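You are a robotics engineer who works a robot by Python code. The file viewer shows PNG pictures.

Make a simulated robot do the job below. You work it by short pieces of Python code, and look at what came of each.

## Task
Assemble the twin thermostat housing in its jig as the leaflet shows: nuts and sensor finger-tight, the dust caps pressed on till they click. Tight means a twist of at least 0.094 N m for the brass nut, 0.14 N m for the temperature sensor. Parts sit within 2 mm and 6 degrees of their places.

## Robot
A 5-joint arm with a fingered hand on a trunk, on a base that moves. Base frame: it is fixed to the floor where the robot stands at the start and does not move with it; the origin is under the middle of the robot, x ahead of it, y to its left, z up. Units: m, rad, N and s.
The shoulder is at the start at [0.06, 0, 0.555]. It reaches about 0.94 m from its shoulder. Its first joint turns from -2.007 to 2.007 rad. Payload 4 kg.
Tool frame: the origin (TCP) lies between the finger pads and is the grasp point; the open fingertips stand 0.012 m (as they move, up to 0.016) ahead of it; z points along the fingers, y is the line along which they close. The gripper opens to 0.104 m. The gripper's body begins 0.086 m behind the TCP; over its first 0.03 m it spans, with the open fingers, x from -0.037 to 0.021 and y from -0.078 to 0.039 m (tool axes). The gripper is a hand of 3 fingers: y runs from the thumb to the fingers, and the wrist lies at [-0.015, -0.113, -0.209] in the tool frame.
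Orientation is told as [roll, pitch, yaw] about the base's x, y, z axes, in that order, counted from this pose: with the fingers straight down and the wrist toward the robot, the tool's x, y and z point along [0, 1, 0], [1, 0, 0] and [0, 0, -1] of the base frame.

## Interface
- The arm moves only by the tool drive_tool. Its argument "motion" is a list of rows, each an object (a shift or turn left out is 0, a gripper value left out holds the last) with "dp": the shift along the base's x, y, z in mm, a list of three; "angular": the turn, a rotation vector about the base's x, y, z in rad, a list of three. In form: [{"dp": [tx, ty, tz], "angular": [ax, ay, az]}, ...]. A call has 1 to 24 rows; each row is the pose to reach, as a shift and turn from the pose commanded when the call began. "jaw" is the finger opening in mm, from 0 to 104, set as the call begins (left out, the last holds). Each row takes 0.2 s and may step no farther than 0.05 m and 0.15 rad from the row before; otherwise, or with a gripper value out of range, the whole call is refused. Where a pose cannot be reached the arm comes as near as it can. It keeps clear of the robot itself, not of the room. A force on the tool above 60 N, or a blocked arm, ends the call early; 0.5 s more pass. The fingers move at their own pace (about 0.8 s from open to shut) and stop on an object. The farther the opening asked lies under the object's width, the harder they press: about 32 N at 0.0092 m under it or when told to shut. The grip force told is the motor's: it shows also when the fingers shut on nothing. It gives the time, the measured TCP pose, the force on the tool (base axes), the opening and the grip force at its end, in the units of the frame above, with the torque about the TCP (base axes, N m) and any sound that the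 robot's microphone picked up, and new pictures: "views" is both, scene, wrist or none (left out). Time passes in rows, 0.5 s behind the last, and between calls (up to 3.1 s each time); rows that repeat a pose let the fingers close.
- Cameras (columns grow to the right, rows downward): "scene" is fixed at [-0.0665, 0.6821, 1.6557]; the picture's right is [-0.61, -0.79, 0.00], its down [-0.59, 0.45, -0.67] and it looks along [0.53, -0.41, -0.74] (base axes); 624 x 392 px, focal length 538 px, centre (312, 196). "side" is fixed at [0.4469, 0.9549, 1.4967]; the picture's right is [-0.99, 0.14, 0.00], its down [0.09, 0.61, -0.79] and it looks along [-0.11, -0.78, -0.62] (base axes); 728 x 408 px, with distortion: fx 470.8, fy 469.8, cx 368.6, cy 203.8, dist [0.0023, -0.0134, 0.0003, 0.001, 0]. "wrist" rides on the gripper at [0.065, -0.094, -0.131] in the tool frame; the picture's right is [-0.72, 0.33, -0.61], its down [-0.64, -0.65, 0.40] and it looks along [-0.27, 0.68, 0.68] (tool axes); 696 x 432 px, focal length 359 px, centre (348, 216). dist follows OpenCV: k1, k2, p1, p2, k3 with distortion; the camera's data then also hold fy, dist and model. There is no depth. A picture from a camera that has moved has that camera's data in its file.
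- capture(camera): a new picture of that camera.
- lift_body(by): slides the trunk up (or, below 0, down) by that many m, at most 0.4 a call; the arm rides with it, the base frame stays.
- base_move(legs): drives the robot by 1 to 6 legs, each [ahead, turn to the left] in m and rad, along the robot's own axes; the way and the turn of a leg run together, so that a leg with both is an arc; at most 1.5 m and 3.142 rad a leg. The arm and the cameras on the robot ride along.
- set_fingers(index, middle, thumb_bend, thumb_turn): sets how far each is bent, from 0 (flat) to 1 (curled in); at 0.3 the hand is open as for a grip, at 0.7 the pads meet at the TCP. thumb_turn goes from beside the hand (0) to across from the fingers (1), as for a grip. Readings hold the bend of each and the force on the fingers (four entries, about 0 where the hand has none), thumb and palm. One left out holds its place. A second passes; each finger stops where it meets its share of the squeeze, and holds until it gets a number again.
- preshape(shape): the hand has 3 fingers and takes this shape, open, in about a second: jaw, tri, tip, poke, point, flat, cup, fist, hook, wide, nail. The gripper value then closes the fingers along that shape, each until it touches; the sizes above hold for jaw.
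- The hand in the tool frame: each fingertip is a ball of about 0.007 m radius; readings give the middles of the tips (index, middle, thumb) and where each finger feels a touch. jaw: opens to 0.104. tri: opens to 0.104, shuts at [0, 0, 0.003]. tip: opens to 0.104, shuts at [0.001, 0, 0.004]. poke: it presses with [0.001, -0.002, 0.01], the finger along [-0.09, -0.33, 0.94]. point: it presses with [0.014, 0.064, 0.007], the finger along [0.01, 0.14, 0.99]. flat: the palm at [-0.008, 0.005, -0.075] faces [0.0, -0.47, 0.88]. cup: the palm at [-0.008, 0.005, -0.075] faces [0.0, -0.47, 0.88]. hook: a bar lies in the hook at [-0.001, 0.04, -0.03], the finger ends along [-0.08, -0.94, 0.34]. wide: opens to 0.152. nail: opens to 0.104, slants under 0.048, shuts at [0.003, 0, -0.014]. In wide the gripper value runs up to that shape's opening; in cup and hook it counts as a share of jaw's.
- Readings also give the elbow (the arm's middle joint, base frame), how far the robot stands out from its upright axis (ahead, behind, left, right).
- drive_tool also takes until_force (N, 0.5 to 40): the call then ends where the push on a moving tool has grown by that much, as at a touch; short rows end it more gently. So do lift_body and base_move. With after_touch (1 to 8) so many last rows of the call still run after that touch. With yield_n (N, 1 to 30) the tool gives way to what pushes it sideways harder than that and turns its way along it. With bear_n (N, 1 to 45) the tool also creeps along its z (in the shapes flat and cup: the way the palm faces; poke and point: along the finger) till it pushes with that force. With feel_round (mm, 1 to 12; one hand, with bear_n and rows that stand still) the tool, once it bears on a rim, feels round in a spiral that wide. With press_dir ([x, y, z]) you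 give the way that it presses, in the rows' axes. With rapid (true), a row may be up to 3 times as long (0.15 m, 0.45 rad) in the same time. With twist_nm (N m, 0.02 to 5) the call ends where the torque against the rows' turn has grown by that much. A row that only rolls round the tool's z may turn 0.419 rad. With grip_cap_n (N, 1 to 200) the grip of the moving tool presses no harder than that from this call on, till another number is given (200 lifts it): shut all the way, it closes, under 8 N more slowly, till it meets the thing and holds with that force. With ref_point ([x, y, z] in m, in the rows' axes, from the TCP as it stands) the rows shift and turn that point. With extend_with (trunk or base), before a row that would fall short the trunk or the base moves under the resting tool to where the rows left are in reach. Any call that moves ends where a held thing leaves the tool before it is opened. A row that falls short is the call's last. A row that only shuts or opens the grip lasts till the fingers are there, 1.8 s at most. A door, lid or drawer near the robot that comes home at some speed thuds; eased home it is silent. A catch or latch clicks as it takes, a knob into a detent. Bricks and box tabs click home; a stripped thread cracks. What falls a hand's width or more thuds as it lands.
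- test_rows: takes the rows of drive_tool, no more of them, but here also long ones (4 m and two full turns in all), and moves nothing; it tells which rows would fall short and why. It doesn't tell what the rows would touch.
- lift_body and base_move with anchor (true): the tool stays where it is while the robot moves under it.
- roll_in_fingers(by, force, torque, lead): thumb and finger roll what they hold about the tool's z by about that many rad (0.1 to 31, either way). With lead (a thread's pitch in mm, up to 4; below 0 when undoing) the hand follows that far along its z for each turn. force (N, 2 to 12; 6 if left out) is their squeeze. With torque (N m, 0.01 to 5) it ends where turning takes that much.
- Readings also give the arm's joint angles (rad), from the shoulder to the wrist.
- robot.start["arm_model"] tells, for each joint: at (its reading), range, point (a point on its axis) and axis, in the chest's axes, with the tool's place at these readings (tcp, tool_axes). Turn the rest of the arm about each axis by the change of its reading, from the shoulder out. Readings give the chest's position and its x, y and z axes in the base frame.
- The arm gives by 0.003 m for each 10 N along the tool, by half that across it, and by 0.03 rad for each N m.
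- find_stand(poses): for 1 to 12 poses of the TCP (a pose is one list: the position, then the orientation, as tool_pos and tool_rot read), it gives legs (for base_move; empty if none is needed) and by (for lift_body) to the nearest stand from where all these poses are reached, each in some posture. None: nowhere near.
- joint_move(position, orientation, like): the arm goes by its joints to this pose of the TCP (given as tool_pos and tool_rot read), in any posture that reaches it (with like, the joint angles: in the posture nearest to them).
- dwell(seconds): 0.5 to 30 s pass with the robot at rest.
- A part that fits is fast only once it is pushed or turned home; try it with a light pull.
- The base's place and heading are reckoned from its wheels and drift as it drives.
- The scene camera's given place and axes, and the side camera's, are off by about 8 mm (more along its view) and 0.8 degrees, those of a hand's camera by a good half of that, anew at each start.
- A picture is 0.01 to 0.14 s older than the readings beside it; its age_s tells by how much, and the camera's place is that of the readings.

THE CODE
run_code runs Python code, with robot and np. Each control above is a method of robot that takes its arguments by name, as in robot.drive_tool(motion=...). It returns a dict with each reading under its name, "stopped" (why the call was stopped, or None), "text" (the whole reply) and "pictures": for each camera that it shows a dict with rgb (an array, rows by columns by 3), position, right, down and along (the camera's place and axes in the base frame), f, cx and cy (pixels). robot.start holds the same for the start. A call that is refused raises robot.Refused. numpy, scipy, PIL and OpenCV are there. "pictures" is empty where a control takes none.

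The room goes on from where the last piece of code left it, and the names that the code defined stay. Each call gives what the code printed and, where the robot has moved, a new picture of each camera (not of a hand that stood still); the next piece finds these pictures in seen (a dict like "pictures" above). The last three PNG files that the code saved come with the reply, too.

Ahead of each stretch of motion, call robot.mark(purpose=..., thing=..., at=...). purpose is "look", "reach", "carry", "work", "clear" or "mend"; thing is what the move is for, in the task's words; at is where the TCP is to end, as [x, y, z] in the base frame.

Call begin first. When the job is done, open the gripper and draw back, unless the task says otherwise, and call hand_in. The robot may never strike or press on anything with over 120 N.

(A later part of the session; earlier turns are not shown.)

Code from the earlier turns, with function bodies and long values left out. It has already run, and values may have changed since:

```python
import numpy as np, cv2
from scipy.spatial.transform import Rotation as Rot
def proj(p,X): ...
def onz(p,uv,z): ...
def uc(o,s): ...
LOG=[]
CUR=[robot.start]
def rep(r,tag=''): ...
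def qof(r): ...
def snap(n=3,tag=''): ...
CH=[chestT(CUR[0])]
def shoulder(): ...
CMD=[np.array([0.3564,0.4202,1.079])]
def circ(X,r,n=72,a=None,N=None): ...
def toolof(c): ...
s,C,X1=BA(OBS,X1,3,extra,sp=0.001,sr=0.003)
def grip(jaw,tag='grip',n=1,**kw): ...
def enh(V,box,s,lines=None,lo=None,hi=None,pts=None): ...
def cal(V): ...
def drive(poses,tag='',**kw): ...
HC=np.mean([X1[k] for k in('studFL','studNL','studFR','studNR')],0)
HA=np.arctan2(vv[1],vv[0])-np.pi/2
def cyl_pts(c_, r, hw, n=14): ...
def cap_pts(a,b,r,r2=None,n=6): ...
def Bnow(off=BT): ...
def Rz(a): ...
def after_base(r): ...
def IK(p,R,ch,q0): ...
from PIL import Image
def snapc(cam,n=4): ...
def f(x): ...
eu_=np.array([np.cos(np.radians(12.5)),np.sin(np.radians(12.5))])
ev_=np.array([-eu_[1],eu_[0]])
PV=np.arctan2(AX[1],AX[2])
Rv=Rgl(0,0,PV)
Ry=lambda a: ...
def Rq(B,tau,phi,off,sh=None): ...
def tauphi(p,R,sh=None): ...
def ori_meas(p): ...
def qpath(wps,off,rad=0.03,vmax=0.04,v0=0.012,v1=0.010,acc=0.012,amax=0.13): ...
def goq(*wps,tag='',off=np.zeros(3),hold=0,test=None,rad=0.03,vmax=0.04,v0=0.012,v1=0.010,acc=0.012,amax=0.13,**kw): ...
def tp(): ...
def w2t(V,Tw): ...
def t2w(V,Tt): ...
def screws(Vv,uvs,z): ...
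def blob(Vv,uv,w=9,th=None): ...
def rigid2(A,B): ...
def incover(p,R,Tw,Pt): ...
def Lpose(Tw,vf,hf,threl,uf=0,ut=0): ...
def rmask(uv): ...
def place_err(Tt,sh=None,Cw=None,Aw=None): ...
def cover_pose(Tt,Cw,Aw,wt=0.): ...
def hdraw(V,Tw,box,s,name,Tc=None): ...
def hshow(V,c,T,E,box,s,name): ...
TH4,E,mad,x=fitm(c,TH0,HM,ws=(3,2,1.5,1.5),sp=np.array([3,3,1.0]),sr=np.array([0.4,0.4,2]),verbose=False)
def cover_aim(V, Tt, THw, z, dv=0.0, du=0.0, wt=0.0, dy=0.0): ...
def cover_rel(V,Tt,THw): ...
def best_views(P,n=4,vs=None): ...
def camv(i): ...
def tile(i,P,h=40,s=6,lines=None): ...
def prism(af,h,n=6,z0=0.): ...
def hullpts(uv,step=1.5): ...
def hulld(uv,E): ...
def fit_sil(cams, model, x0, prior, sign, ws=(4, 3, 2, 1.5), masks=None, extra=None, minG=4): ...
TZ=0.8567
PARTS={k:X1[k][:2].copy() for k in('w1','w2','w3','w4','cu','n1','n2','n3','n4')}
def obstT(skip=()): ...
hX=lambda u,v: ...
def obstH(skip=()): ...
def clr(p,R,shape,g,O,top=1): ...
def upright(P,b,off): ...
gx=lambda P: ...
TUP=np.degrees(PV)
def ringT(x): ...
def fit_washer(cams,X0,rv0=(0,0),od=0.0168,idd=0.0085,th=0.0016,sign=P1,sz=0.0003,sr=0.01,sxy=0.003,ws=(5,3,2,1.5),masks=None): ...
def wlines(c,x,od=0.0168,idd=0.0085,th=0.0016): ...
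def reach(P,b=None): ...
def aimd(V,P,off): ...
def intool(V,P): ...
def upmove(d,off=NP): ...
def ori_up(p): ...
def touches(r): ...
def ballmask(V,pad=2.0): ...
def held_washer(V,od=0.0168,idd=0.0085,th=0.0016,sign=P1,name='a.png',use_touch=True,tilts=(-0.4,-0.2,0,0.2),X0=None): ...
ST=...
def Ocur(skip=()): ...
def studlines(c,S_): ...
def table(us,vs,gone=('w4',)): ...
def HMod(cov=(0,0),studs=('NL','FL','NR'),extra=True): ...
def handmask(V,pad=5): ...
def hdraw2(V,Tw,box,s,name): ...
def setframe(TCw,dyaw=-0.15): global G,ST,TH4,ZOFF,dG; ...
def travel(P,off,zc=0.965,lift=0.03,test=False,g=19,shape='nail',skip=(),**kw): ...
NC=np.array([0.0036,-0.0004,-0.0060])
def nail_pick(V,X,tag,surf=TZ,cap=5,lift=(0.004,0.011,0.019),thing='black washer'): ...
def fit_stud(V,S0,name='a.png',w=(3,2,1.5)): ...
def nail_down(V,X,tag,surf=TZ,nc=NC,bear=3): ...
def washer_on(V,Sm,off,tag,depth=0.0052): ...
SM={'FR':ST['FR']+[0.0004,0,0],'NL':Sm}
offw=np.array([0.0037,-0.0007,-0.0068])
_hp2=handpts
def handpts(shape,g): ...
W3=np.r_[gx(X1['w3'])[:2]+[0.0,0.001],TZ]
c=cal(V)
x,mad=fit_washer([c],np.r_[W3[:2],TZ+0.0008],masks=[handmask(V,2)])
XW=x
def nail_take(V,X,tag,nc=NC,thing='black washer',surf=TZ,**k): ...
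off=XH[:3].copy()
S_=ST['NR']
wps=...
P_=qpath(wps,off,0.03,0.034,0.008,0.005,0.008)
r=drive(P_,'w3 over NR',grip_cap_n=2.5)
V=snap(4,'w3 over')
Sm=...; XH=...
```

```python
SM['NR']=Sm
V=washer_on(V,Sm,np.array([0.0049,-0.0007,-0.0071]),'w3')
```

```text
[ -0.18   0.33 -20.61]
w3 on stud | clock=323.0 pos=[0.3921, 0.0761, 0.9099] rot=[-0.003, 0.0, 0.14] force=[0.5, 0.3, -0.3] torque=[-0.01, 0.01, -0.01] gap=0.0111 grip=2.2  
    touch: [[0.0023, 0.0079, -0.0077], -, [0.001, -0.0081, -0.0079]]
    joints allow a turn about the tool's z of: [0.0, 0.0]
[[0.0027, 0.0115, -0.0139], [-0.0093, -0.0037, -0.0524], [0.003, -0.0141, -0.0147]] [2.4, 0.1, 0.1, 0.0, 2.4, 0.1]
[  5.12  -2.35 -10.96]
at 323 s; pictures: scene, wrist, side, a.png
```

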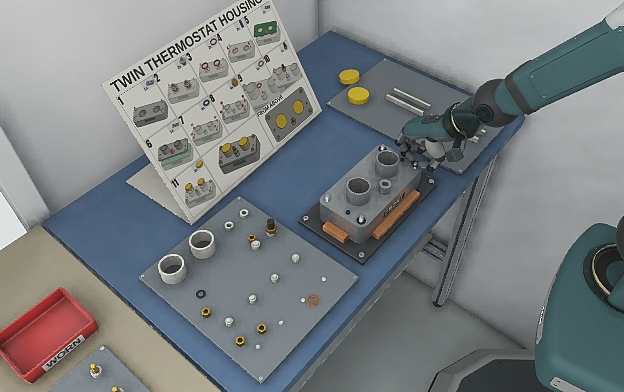

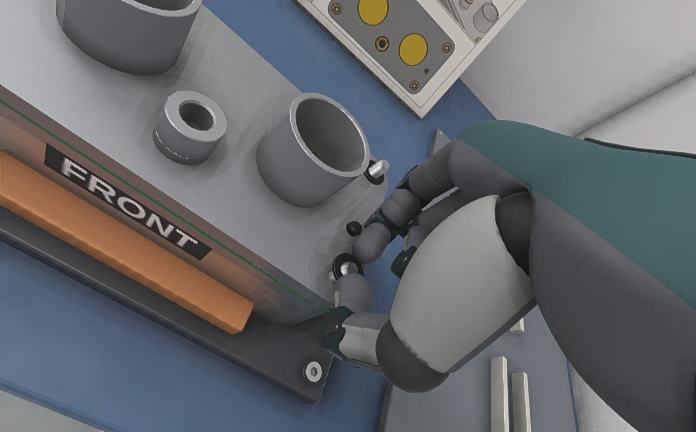

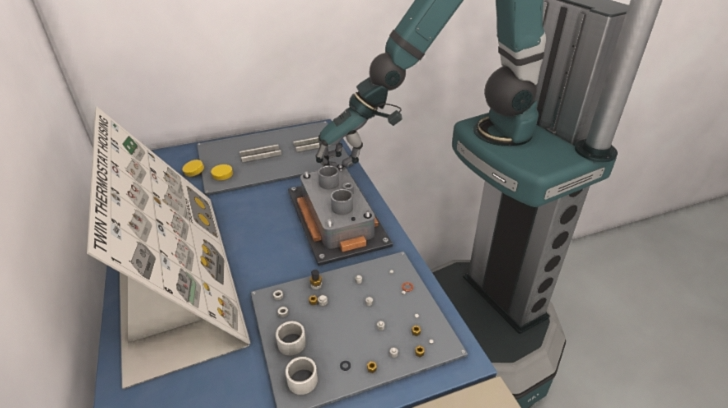

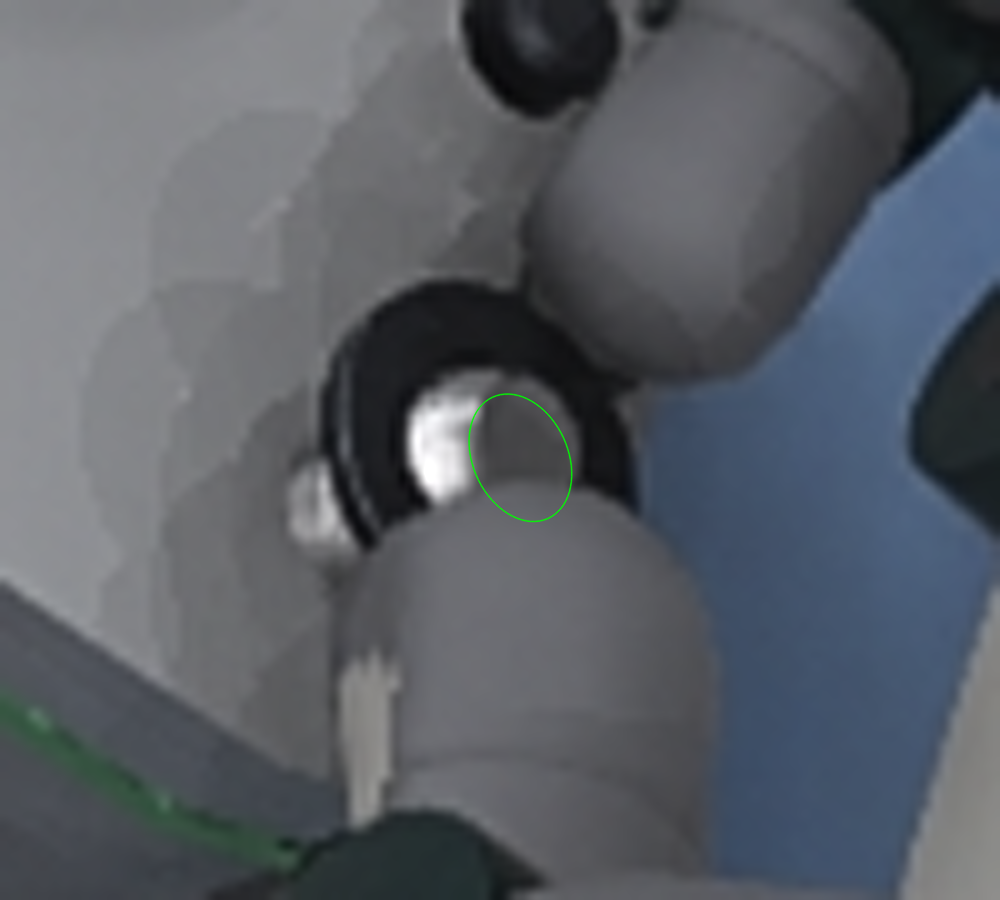

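```python
robot.mark(purpose='clear',thing='black washer',at=[float(x) for x in CMD[0]+[0,0,0.06]])
r=grip(18,'release',n=1,grip_cap_n=20)
V=snap(2,'w3 released'); V['ch']=CH[0]
Image.fromarray(enh(V,(290,225,400,320),9,lo=10,hi=200)).save('a.png')
B0=Bnow(NC)
r=goq((B0+[0,-0.002,0.03],TUP,0),(B0+[0.005,-0.05,0.06],TUP,0),off=NC,tag='rise',rad=0.025,v1=0.012)
robot.mark(purpose='reach',thing='black washer',at=[0.42,0.547,0.852])
r=rep(robot.base_move(legs=[[0.06,1.25],[0.20,0.0]]),'base left'); after_base(r); print(shoulder()[:2]@np.c_[eu_,ev_],r['joint angles'])
V=snap(3,'at L'); V['ch']=CH[0]
```

```text
release | clock=324.1 pos=[0.3921, 0.0761, 0.9098] rot=[-0.003, 0.0, 0.14] force=[-0.7, -0.6, -1.0] torque=[-0.01, 0.0, 0.04] gap=0.0179 grip=0.1  
    mean force: [0.22, -0.3, -0.03]
    joints allow a turn about the tool's z of: [0.0, 0.0]
   tips [[0.0025, 0.0158, -0.0136], [-0.0087, -0.0034, -0.0487], [0.0028, -0.0173, -0.0146]] ff [0.1, 0.0, 0.1, 0.0, 0.1, 0.0]
rise | clock=325.5 pos=[0.3955, 0.0263, 0.9693] rot=[-0.003, -0.004, 0.02] force=[-0.9, -0.9, 0.2] torque=[0.04, 0.01, 0.0] gap=0.0182 grip=0.2  
    joints allow a turn about the tool's z of: [0.0, 0.0]
base left | clock=330.5 pos=[0.049, 0.6849, 0.9698] rot=[-0.006, 0.0, 1.278] force=[0.2, -0.6, -0.3] torque=[0.02, 0.06, 0.01] gap=0.0182 grip=0.0  
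[-0.053, 0.2379, 1.645] shoulder [-0.0556  0.2934  1.0422] cmd [0.0487 0.6854 0.9698] [0.     0.     1.2735]
[0.0092 0.2985] [0.375, -0.108, 0.0, 2.396, 0.0, 0.204, -0.007]
at 330 s; pictures: scene, wrist, side, a.png
```

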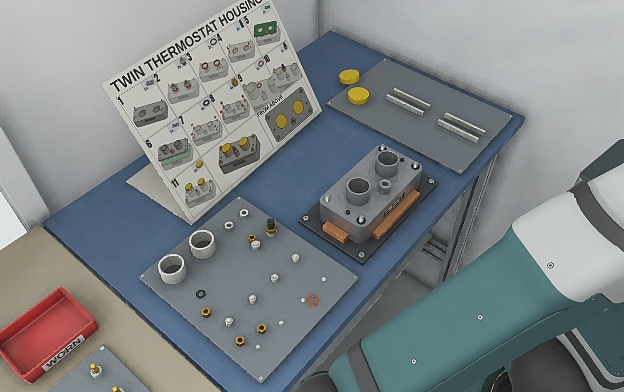

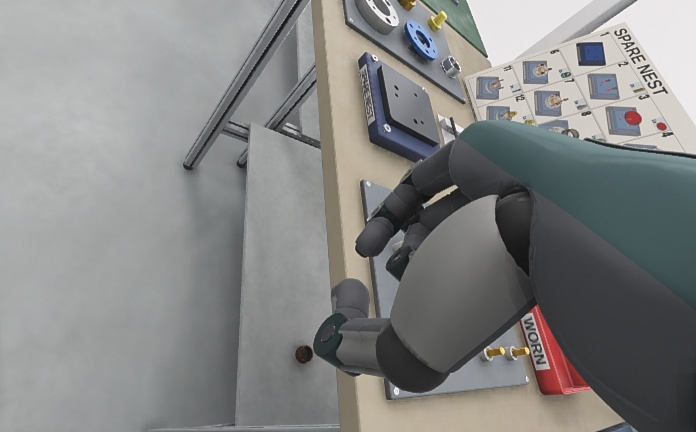

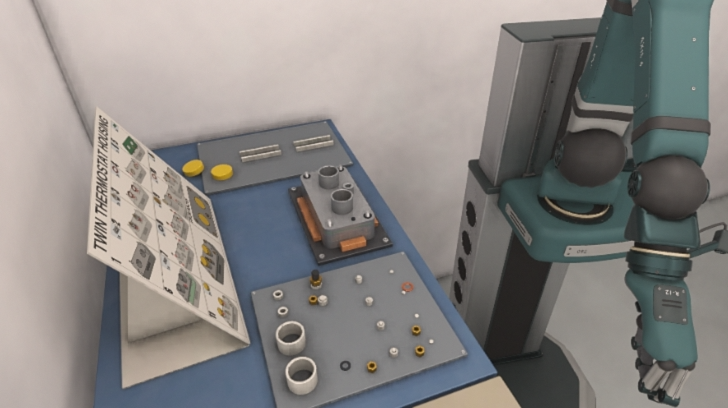

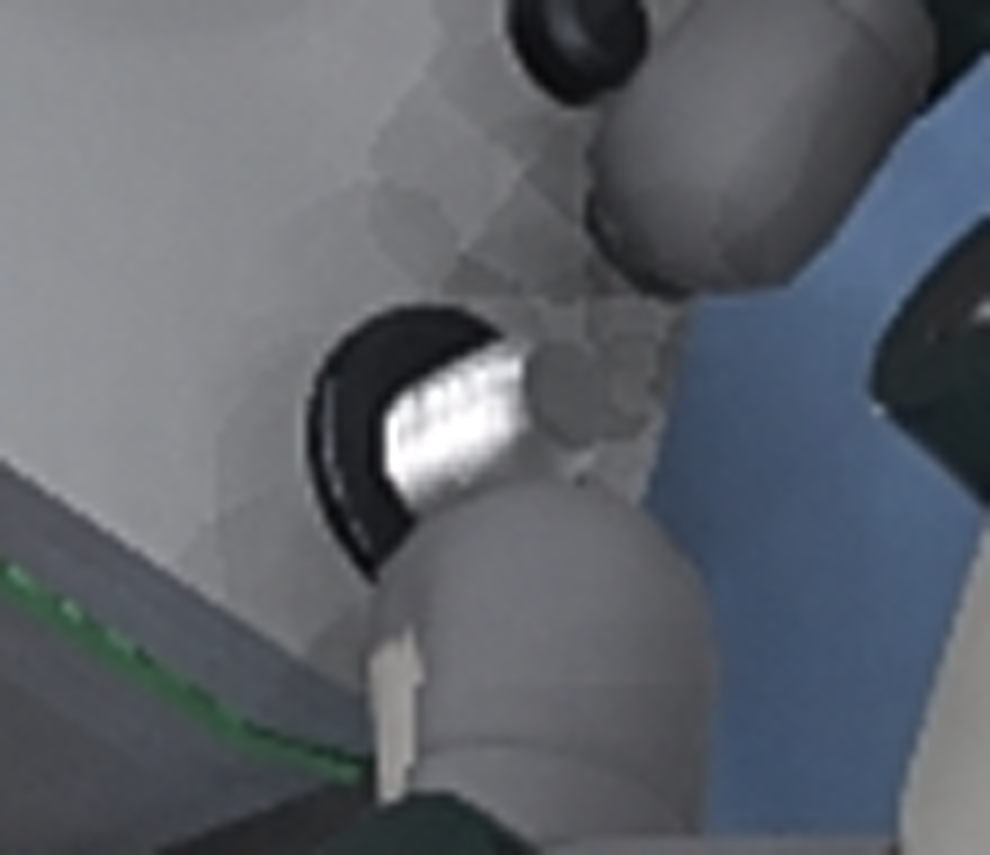

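```python
W1=np.r_[gx(X1['w1'])[:2],TZ]
r=goq((np.array([0.27,0.56,0.95]),TUP,0),(W1+[-0.01,0,0.05],TUP,0),(W1+[0,0,0.035],TUP,0),off=NC,tag='hover w1',rad=0.05,vmax=0.045,v1=0.008)
V=snap(4,'w1 hover'); V['ch']=CH[0]; c=cal(V)
L=[proj(c,circ(gx(X1[k]),r_)) for k,r_ in(('w1',0.0084),('pE',0.0034),('n1',0.0041),('cup2',0.021),('n2',0.0041))]
Image.fromarray(enh(V,(100,150,460,432),3.5,lines=L,lo=10,hi=200)).save('a.png')
```

```text
hover w1 | clock=333.7 pos=[0.423, 0.5427, 0.886] rot=[-0.002, 0.001, 0.457] force=[0.1, 1.2, 0.7] torque=[-0.03, 0.01, -0.01] gap=0.0182 grip=0.0  
    joints allow a turn about the tool's z of: [0.0, 0.0]
at 334 s; pictures: scene, wrist, side, a.png
```

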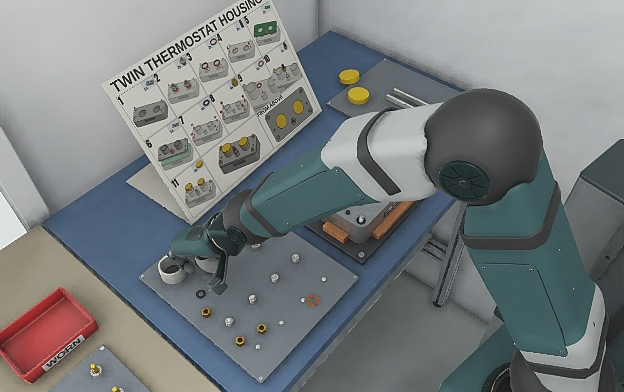

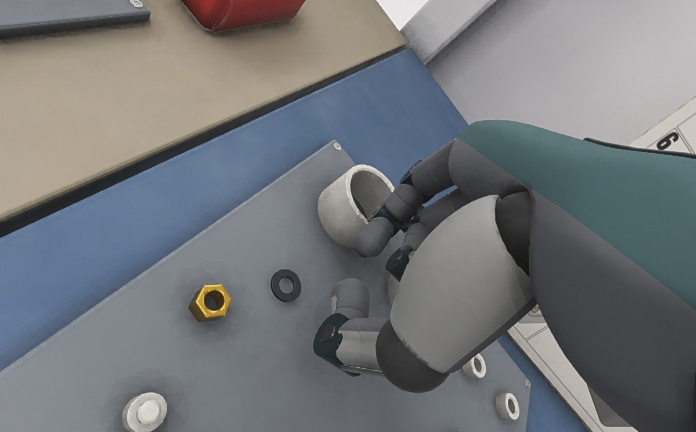

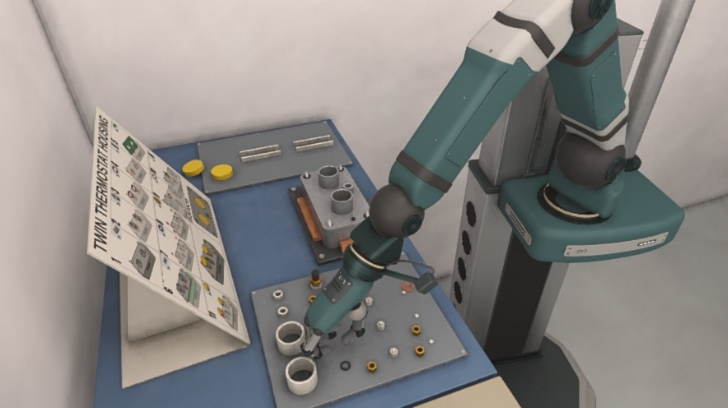

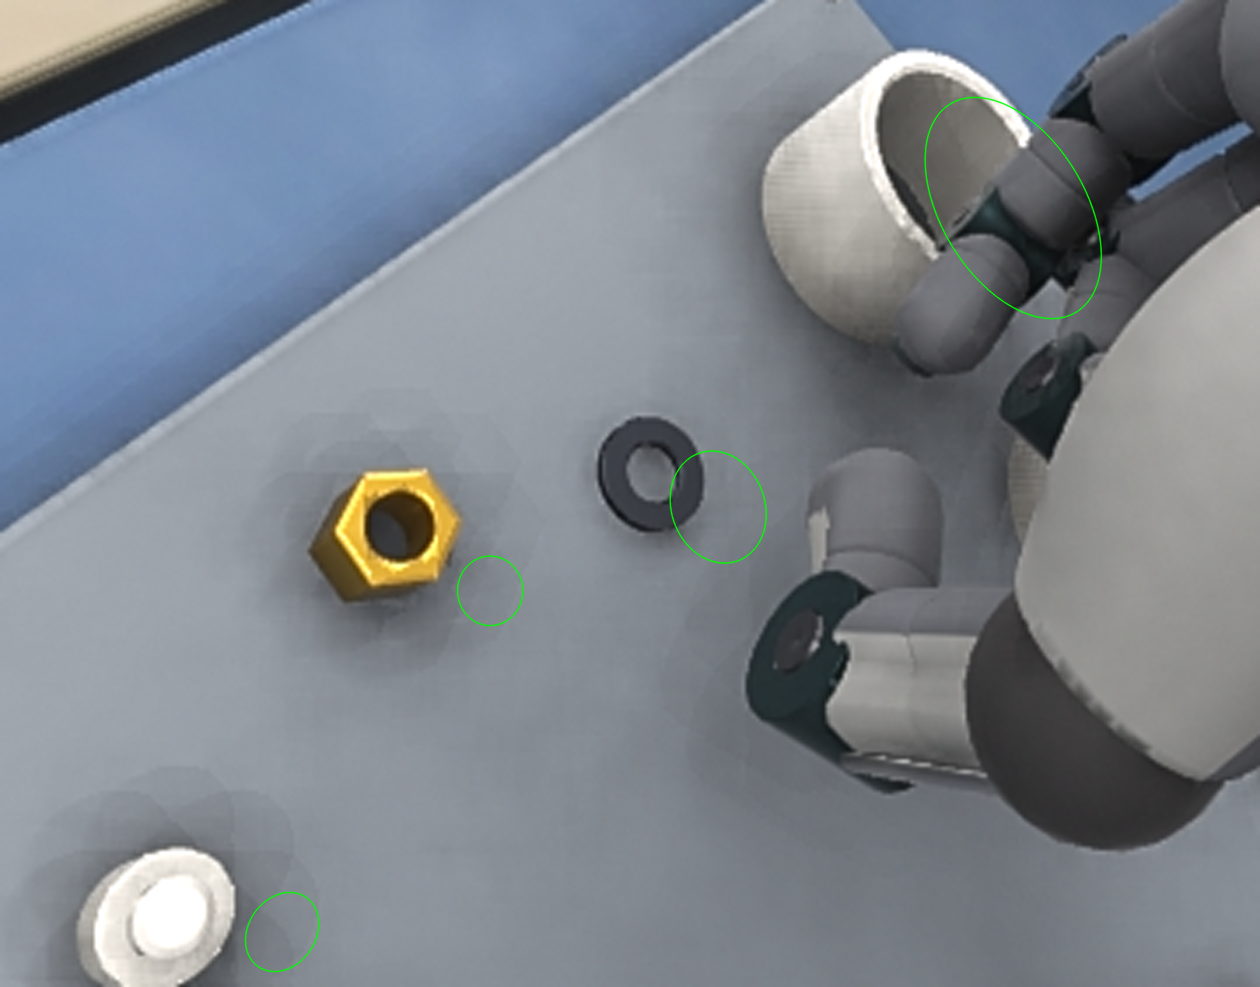

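```python
P0=onz(c,(286,285.5),TZ+0.001); x,mad=fit_washer([c],np.r_[P0[:2],TZ+0.0008]); print(x.round(4),mad,intool(V,x[:3])); XW=x
f3=uc((100,150),3.5)
A_=np.array([X1['w1']+[0.0003,0.0005,0],np.r_[0.3742,0.5601,0],X1['pE'],X1['t1d'],X1['t1a']])
B_=np.array([x[:3],onz(c,f3(399,525),TZ+0.0098),onz(c,f3(170,914),0.868),onz(c,blob(V,(337,146),6),0.8578),onz(c,(527,383.5),0.8578)])
G=rigid2(A_,B_); dG=np.arctan2(G[0][1,0],G[0][0,0])
def setG():
    global TH4,ST
    TH4=(gx(np.r_[HC[:2],0.8987]),Rz(HA+dG)); ST={k:TH4[0]+TH4[1]@np.array([u,v,22.6])*1e-3 for k,(u,v) in dict(NL=(-38.8,87.6),FL=(38.8,87.6),NR=(-38.8,-87.6),FR=(38.8,-87.6)).items()}
setG()
p,R=Rq([*x[:2],TZ],PV,0,NC); print(clr(p,R,'nail',18,Ocur(('w1',)),5))
p,R=Rq(ST['FL']-[0,0,0.005],PV,0,offw); print(clr(p,R,'nail',18,Ocur(('FL',)),3),IK(p,R,CH[0],qof(CUR[0]))[0].round(2))
```

```text
[ 0.4123  0.5543  0.8576 -0.0028  0.0015] 0.1267701115604325 [15.97 -5.04 28.77]
rigid 0.36 [0.0006 0.0002 0.    ] [[0.0, 1.1], [-1.3, -1.9], [0.1, 1.3], [0.3, 0.7], [0.8, -1.1]]
[(3.3, 'mPIP', 'cup2'), (3.9, 'mprox', 'cup2'), (4.9, 'mmid', 'cup2'), (8.8, 'iPIP', 'cup2'), (9.6, 'iDIP', 'cup2')]
[(9.1, 'tIP', 'dwL'), (11.3, 'tprox', 'dwL'), (12.2, 'ttip', 'dwL')] [1.72 0.21 2.24 0.05 0.  ]
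at 334 s; pictures: none, as the robot has not moved
```

```python
print({k:np.round(v,4) for k,v in PARTS.items()} if isinstance(PARTS,dict) else PARTS)
Bt=aimd(V,[XW[0],XW[1],TZ+0.0012],NC); print(Bt,Bnow(NC))
for z in (0.03,0.02,0.014,0.007,0):
    p,R=Rq(Bt+[0,0,z],PV,0,NC); print(z,clr(p,R,'nail',18,Ocur(('w1',)))[:3])
```

```text
{'w1': array([0.4149, 0.5521]), 'w2': array([0.  , 0.01]), 'w3': array([0.  , 0.02]), 'w4': array([0., 0.]), 'cu': array([0.2913, 0.405 ]), 'n1': array([0.3736, 0.5593]), 'n2': array([0.2975, 0.5435]), 'n3': array([0.2954, 0.5043]), 'n4': array([0.46  , 0.4204])}
[0.4099 0.554  0.8572] [0.4195 0.5451 0.8917]
0.03 [(17.7, 'mPIP', 'cup2')]
0.02 [(10.5, 'mPIP', 'cup2')]
0.014 [(6.9, 'mPIP', 'cup2')]
0.007 [(5.5, 'mPIP', 'cup2')]
0 [(5.5, 'mPIP', 'cup2')]
at 334 s; pictures: none, as the robot has not moved
```

```python
robot.mark(purpose='reach',thing='black washer',at=[float(x) for x in Rq(Bt,PV,0,NC)[0]])
B0=Bnow(NC)
r=drive([Rq(B0+(Bt-B0)*[s,s,0]+[0,0,Bt[2]+z-B0[2]],PV,0,NC) for s,z in ((0.4,0.031),(0.8,0.025),(1,0.018),(1,0.014))],'w1 low')
V=snap(4,'w1 low'); V['ch']=CH[0]; c=cal(V)
x,mad=fit_washer([c],XW[:3],masks=[handmask(V,2)]); print(x,mad,intool(V,x[:3])); XW=x
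uv=proj(c,x[:3]); print(uv)
Image.fromarray(enh(V,(290,215,400,315),9,lo=10,hi=200,lines=wlines(c,x,0.0168,0.0085,0.0016))).save('a.png')
```

```text
w1 low | clock=335.0 pos=[0.4125, 0.5523, 0.8638] rot=[-0.001, 0.0, 0.477] force=[-0.3, -0.5, 0.5] torque=[-0.02, 0.0, -0.02] gap=0.0182 grip=0.0  
    joints allow a turn about the tool's z of: [0.0, 0.0]
[ 0.4113  0.5547  0.8575 -0.0029  0.0037] 0.1179054493234446 [ 3.77 -0.26  7.1 ]
[[332.1676 280.3914]]
at 335 s; pictures: scene, wrist, side, a.png
```

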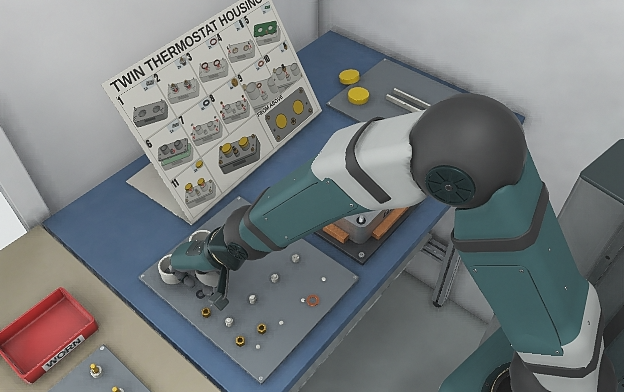

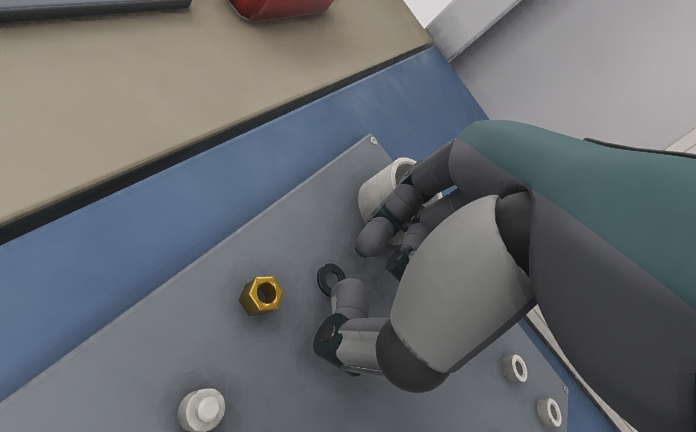

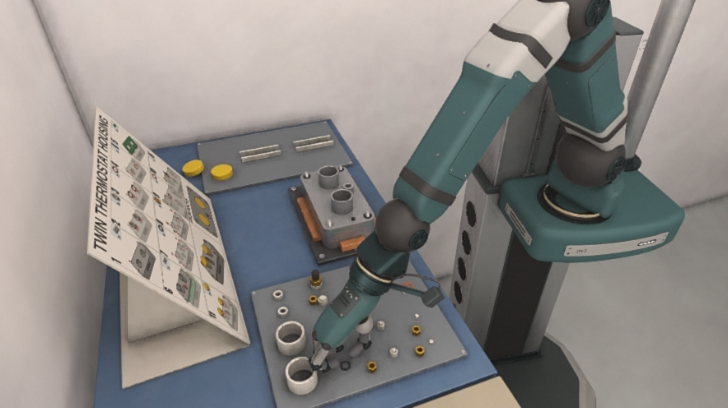

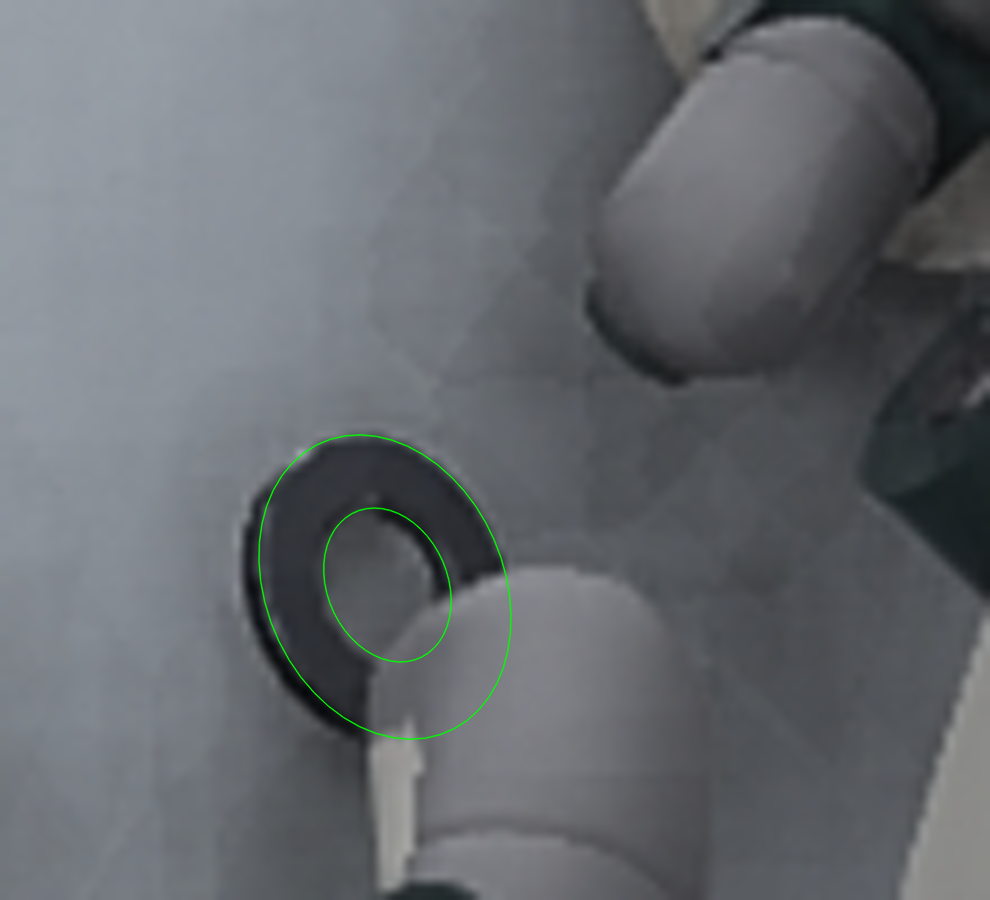

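```python
V,XH=nail_take(V,XW[:3],'w1')
print(XH)
```

```text
shift [  0.    0.2 -12.7]
press w1 | clock=336.3 pos=[0.4111, 0.5527, 0.8582] rot=[-0.006, -0.013, 0.485] force=[-5.4, -0.2, 3.7] torque=[0.07, -0.29, 0.07] gap=0.0173 grip=0.0  
    mean force: [-6.13, -0.61, 3.99]
    touch: [[-0.0015, 0.0469, -0.0282], -, -]
    joints allow a turn about the tool's z of: [0.0, 0.0]
[[0.0028, 0.0158, -0.0136], [-0.0088, -0.0045, -0.0471], [0.0028, -0.0173, -0.0146]] [7.2, 0.0, 0.0, 0.0, 0.1, 0.0]
pinch w1 | clock=338.4 pos=[0.4134, 0.5511, 0.8527] rot=[-0.003, -0.004, 0.48] force=[0.5, -1.4, 3.1] torque=[0.01, -0.02, 0.0] gap=0.0001 grip=5.1  
    mean force: [-0.13, -0.14, 1.87]
    joints allow a turn about the tool's z of: [0.0, 0.0]
   tips [[0.005, 0.0031, -0.0152], [-0.0078, -0.0035, -0.0512], [0.0034, -0.0066, -0.0159]] ff [0.0, 0.0, 0.0, 0.1, 0.0, 0.0]
lift w1 | clock=339.7 pos=[0.4134, 0.5521, 0.8581] rot=[-0.003, -0.002, 0.48] force=[-0.9, 1.0, -0.5] torque=[-0.01, 0.01, -0.01] gap=0.0001 grip=2.8  
    mean force: [-0.19, 0.06, -0.03]
    joints allow a turn about the tool's z of: [0.0, 0.0]
[[0.0044, 0.0036, -0.0141], [-0.009, -0.0028, -0.0539], [0.0014, -0.0079, -0.0149]] [0.0, 0.0, 0.0, 0.0, 0.0, 0.0]
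None
at 340 s; pictures: scene, wrist, side, a.png
```

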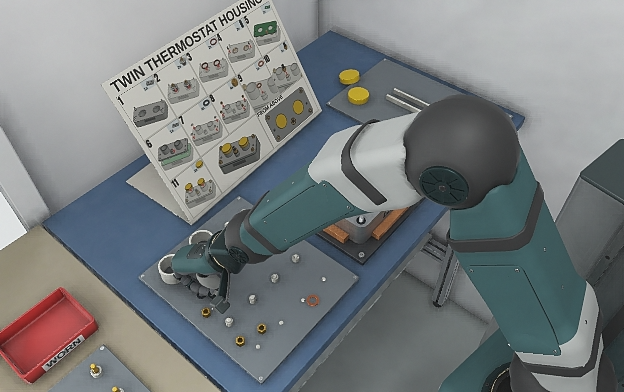

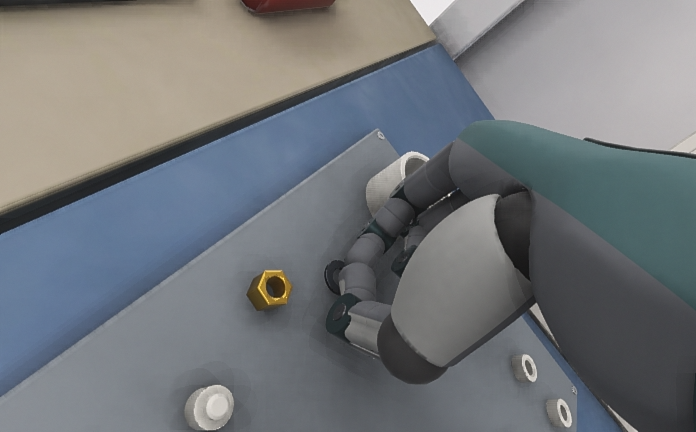

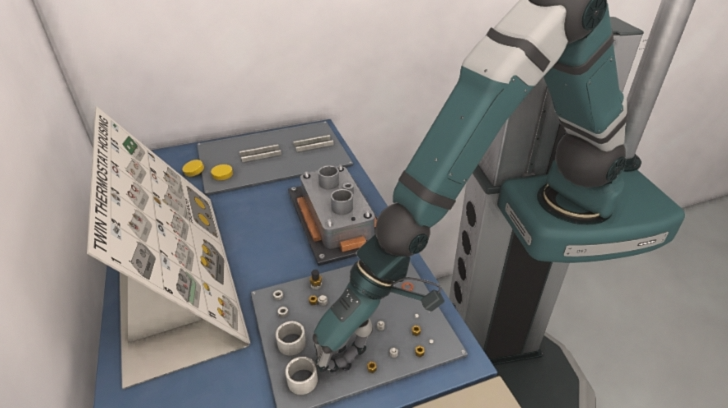

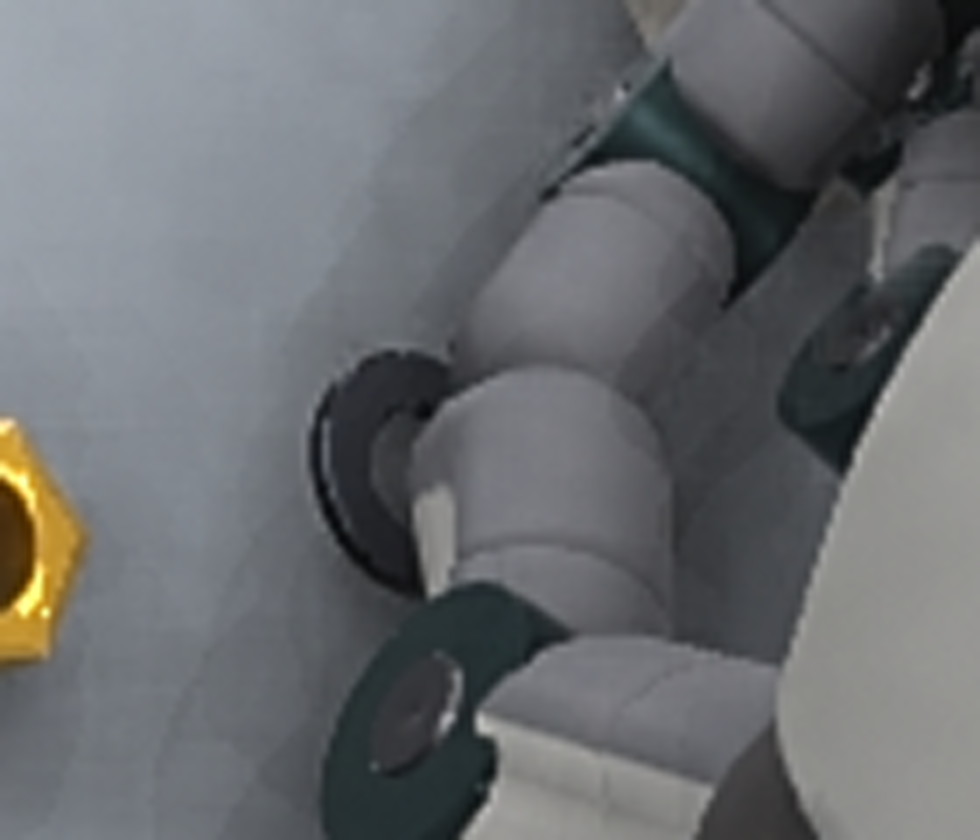

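```python
for t,r in LOG[-60:]:
    if t.startswith(('press','pinch','lift')): print(t,r['tool_pos'],r['finger_gap'],r['fingertips'][0],r['fingertips'][2],touches(r),r['bend'] if 'bend' in r else '')
print([o for o in Ocur() if o[0].startswith('cup')])
r=LOG[-3][1]; R=Rot.from_euler('xyz',r['tool_rot']).as_matrix()@Rv; pt=np.array(r['tool_pos'])+R@np.array([-0.0015,0.0469,-0.0282]); print(pt)
```

```text
lift [0.612, -0.0741, 0.9018] 0.0 [0.0052, -0.0101, -0.0028] [-0.0076, 0.0029, -0.002] [[0.0028, -0.0086, 0.0011], None, None] [0.76, 0.71, 0.7, 1.0]
press [0.3274, 0.3559, 0.8536] 0.0194 [0.002, 0.0164, -0.0146] [0.0022, -0.0165, -0.0157] None [0.72, 0.93, 0.5, 1.0]
press [0.3255, 0.3567, 0.8501] 0.0191 [0.002, 0.0164, -0.0146] [0.0022, -0.0165, -0.0157] [[0.0059, 0.0153, -0.0067], None, [0.0023, -0.0165, -0.0059]] [0.73, 0.93, 0.5, 1.0]
pinch [0.3269, 0.3564, 0.8513] 0.0128 [0.0034, 0.0135, -0.0135] [0.0027, -0.0145, -0.0157] [[0.004, 0.0104, -0.0081], None, [0.0034, -0.0088, -0.0128]] [0.74, 0.94, 0.5, 1.0]
lift w4 [0.3262, 0.3556, 0.8682] 0.0101 [0.0036, 0.0111, -0.0138] [0.003, -0.0139, -0.0147] [[0.0016, 0.0067, -0.0074], None, [0.0039, -0.0093, -0.0084]] [0.74, 0.98, 0.5, 1.0]
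press w2 [0.3504, 0.5157, 0.8507] 0.02 [0.0038, 0.0173, -0.0134] [0.0031, -0.0175, -0.0151] [[0.0055, 0.0144, -0.0072], None, [0.0028, -0.0176, -0.0063]] [0.72, 0.93, 0.5, 1.0]
pinch w2 [0.3514, 0.5168, 0.8507] 0.0123 [0.0031, 0.0122, -0.0135] [0.0024, -0.0147, -0.0154] [[0.0054, 0.0122, -0.0069], None, [0.003, -0.0103, -0.0074]] [0.74, 0.94, 0.5, 1.0]
lift w2 [0.3519, 0.5165, 0.8685] 0.0106 [0.0031, 0.0122, -0.0135] [0.0032, -0.0153, -0.0151] [[0.0053, 0.0067, -0.0072], None, [0.0028, -0.0087, -0.0077]] [0.74, 0.98, 0.5, 1.0]
press w2b [0.3005, 0.3435, 0.8519] 0.0178 [0.0038, 0.0166, -0.0145] [0.0026, -0.0171, -0.0151] [[0.0017, 0.0202, -0.0079], None, None] [0.73, 0.93, 0.5, 1.0]
pinch w2b [0.301, 0.3433, 0.8515] 0.011 [0.0034, 0.0118, -0.0138] [0.0035, -0.015, -0.0151] [[0.0027, 0.012, -0.0088], None, [0.0038, -0.0101, -0.0066]] [0.74, 1.0, 0.5, 1.0]
lift w2b [0.3003, 0.3423, 0.856] 0.0107 [0.003, 0.0123, -0.0132] [0.0025, -0.0138, -0.0151] [[0.004, 0.0082, -0.0068], None, [0.0028, -0.0084, -0.007]] [0.74, 0.98, 0.5, 1.0]
press w3 [0.2952, 0.4512, 0.8514] 0.0182 [0.0029, 0.0164, -0.0139] [0.0021, -0.018, -0.0155] [[0.0058, 0.0144, -0.0071], None, [0.0021, -0.016, -0.007]] [0.73, 0.93, 0.5, 1.0]
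pinch w3 [0.2946, 0.4513, 0.8513] 0.011 [0.0027, 0.0115, -0.0139] [0.003, -0.0141, -0.0147] [[0.0047, 0.0111, -0.0069], None, [-0.0001, -0.009, -0.0078]] [0.74, 0.96, 0.5, 1.0]
lift w3 [0.2955, 0.4518, 0.8564] 0.0111 [0.0027, 0.0115, -0.0139] [0.003, -0.0141, -0.0147] [[0.0013, 0.0075, -0.0075], None, [0.0013, -0.0091, -0.0079]] [0.74, 0.97, 0.5, 1.0]
press w1 [0.4111, 0.5527, 0.8582] 0.0173 [0.0028, 0.0158, -0.0136] [0.0028, -0.0173, -0.0146] [[-0.0015, 0.0469, -0.0282], None, None] [0.73, 0.93, 0.5, 1.0]
pinch w1 [0.4134, 0.5511, 0.8527] 0.0001 [0.005, 0.0031, -0.0152] [0.0034, -0.0066, -0.0159] None [0.77, 0.95, 0.5, 1.0]
lift w1 [0.4134, 0.5521, 0.8581] 0.0001 [0.0044, 0.0036, -0.0141] [0.0014, -0.0079, -0.0149] None [0.76, 0.97, 0.5, 1.0]
[('cup1', array([0.4936, 0.5051]), 0.021, 0.8855), ('cup2', array([0.477 , 0.5729]), 0.021, 0.8855)]
[0.46   0.5767 0.8532]
at 340 s; pictures: none, as the robot has not moved
```

```python
c=cal(V)
x,mad=fit_washer([c],XW[:3],masks=[lambda uv:(uv[:,0]<338)]); print(x,mad,intool(V,x[:3]),((x-XW)[:3]*1e3).round(2))
Image.fromarray(enh(V,(300,230,400,315),10,lo=10,hi=200,lines=wlines(c,x,0.0168,0.0085,0.0016))).save('a.png')
for o in Ocur():
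    t=intool(V,[*o[1],o[3]])
    if np.hypot(*t[:2])<75: print(o[0],t,o[2])
```

```text
[0.4104 0.5542 0.8574 0.002  0.0017] 0.11681631753197053 [ 4.02 -1.32  0.12] [-0.88 -0.49 -0.07]
cup2 [-10.22  66.43 -27.77] 0.021
n1 [ 29.11 -32.99  -9.32] 0.0072
w1 [ 3.91  0.37 -0.85] 0.0085
at 340 s; pictures: a.png
```

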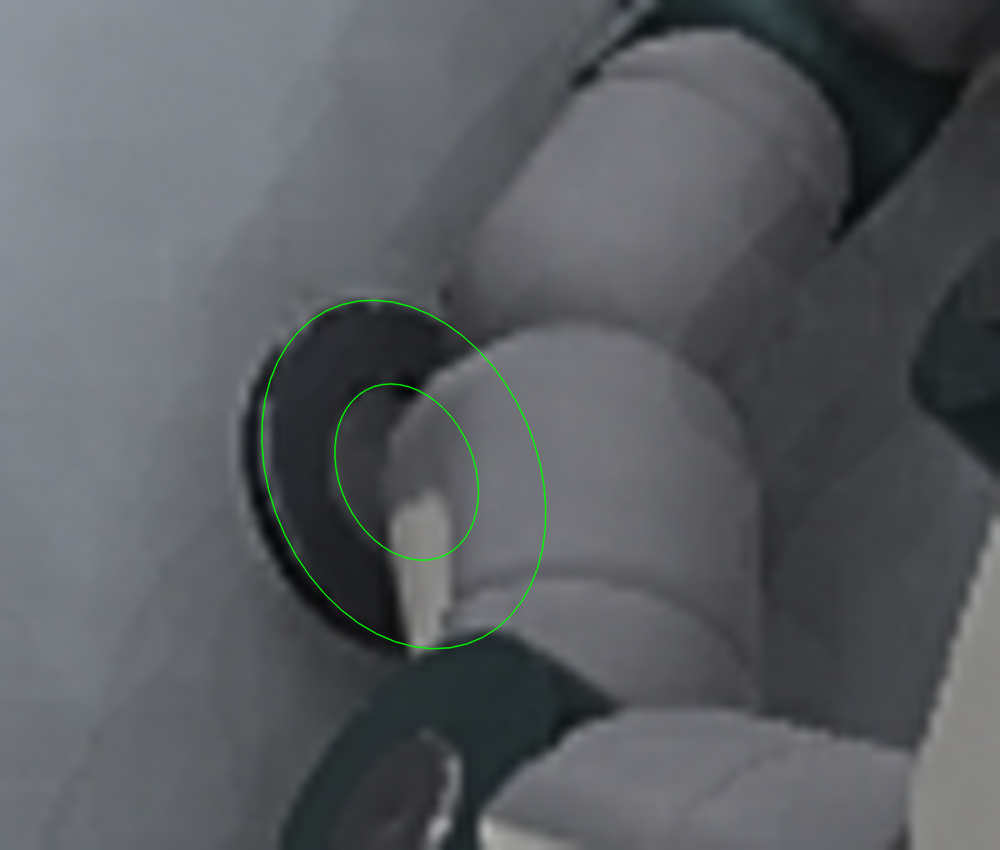

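```python
XW=x; ey=CMD[1][:,1].copy(); ex=CMD[1][:,0].copy()
robot.mark(purpose='mend',thing='black washer',at=[float(v) for v in CMD[0]-0.011*ey-[0,0,0.006]])
r=drive([upmove(-0.0015*ey+[0,0,-z]) for z in (0.003,0.0052,0.006,0.006)]+[upmove(-d*ey+[0,0,-0.006]) for d in (0.004,0.008,0.0115)],'slide w1',bear_n=2.5)
print(r['fingertips'],r['finger forces'])
V=snap(4,'w1 slid'); V['ch']=CH[0]; c=cal(V)
Image.fromarray(enh(V,(300,230,400,315),10,lo=10,hi=200)).save('a.png')
```

```text
slide w1 | clock=341.5 pos=[0.4035, 0.5464, 0.8527] rot=[-0.003, -0.004, 0.48] force=[0.6, 0.5, 2.8] torque=[0.02, -0.01, 0.04] gap=0.0001 grip=2.9  
    joints allow a turn about the tool's z of: [0.0, 0.0]
[[0.0044, 0.0036, -0.0141], [-0.008, -0.0038, -0.0532], [0.0014, -0.0079, -0.0149]] [0.0, 0.0, 0.0, 0.0, 0.1, 0.0]
at 342 s; pictures: scene, wrist, side, a.png
```

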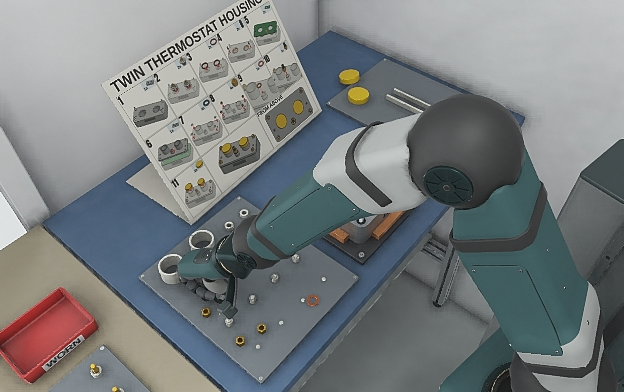

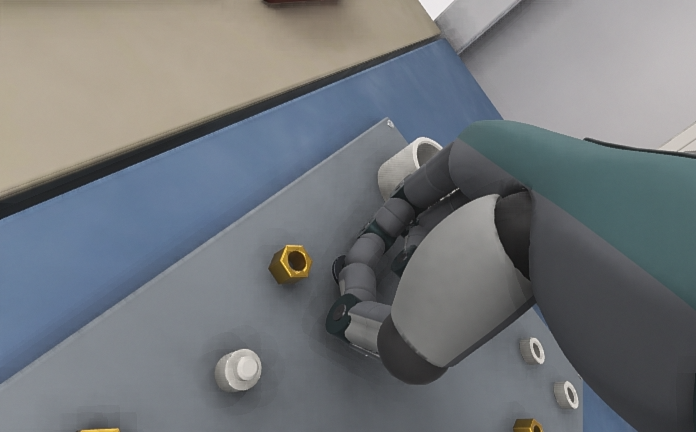

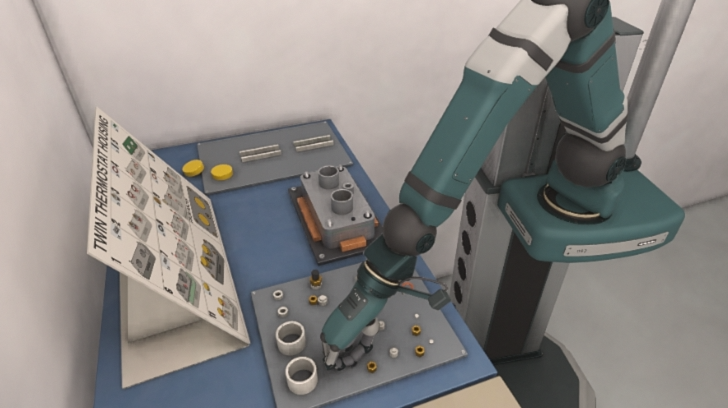

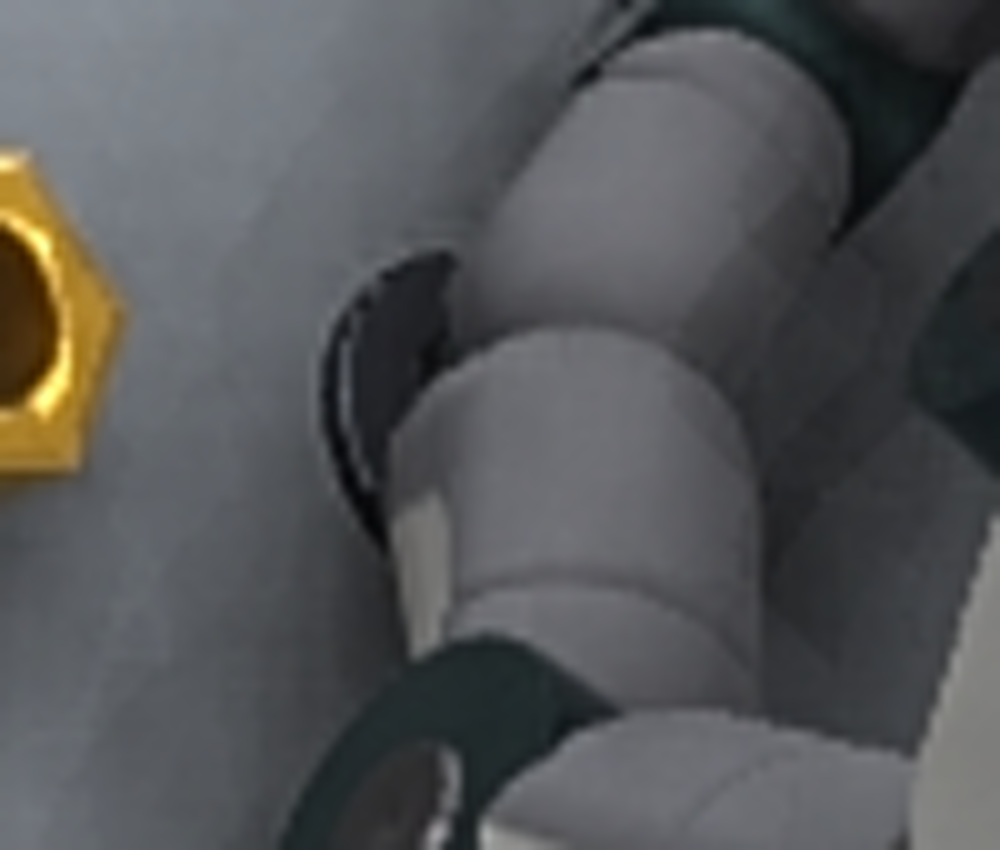

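```python
pa,Ra=toolof(c); X0=pa+Ra@[0.004,0.0,-0.0055]; X0[2]=XW[2]
x,mad=fit_washer([c],X0,masks=[lambda uv:(uv[:,0]<338+np.maximum(0,268-uv[:,1])*0.6)&(uv[:,1]<284)]); print(x,mad,intool(V,x[:3]),((x-XW)[:3]*1e3).round(2))
Bt=aimd(V,[x[0],x[1],TZ+0.0012],NC); print((Bt-Bnow(NC))*1e3)
robot.mark(purpose='reach',thing='black washer',at=[float(v) for v in Rq(Bt,PV,0,NC)[0]])
r=drive([upmove([0,0,0.004]),Rq(Bt+[0,0,0.007],PV,0,NC),Rq(Bt+[0,0,0.007],PV,0,NC)],'open over w1',jaw=18,grip_cap_n=20)
V=snap(4,'w1 low2'); V['ch']=CH[0]; c=cal(V)
x,mad=fit_washer([c],x[:3],masks=[handmask(V,2)]); print(x,mad,intool(V,x[:3])); XW=x
Image.fromarray(enh(V,(290,215,400,315),9,lo=10,hi=200,lines=wlines(c,x,0.0168,0.0085,0.0016))).save('a.png')
```

```text
[ 0.4013  0.5499  0.8574 -0.0021  0.0005] 0.08823176107884478 [ 3.66 -0.06 -4.94] [-9.1  -4.22 -0.01]
[ 0.2782  0.2144 -0.5764]
open over w1 | clock=342.4 pos=[0.4047, 0.5462, 0.8584] rot=[-0.003, -0.002, 0.48] force=[-0.3, -0.4, 0.2] torque=[-0.03, -0.04, 0.0] gap=0.0183 grip=0.1  
    joints allow a turn about the tool's z of: [0.0, 0.0]
[ 0.4022  0.5496  0.8574 -0.0017  0.0014] 0.07656363220780804 [ 3.91 -0.76  1.34]
at 342 s; pictures: scene, wrist, side, a.png
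```

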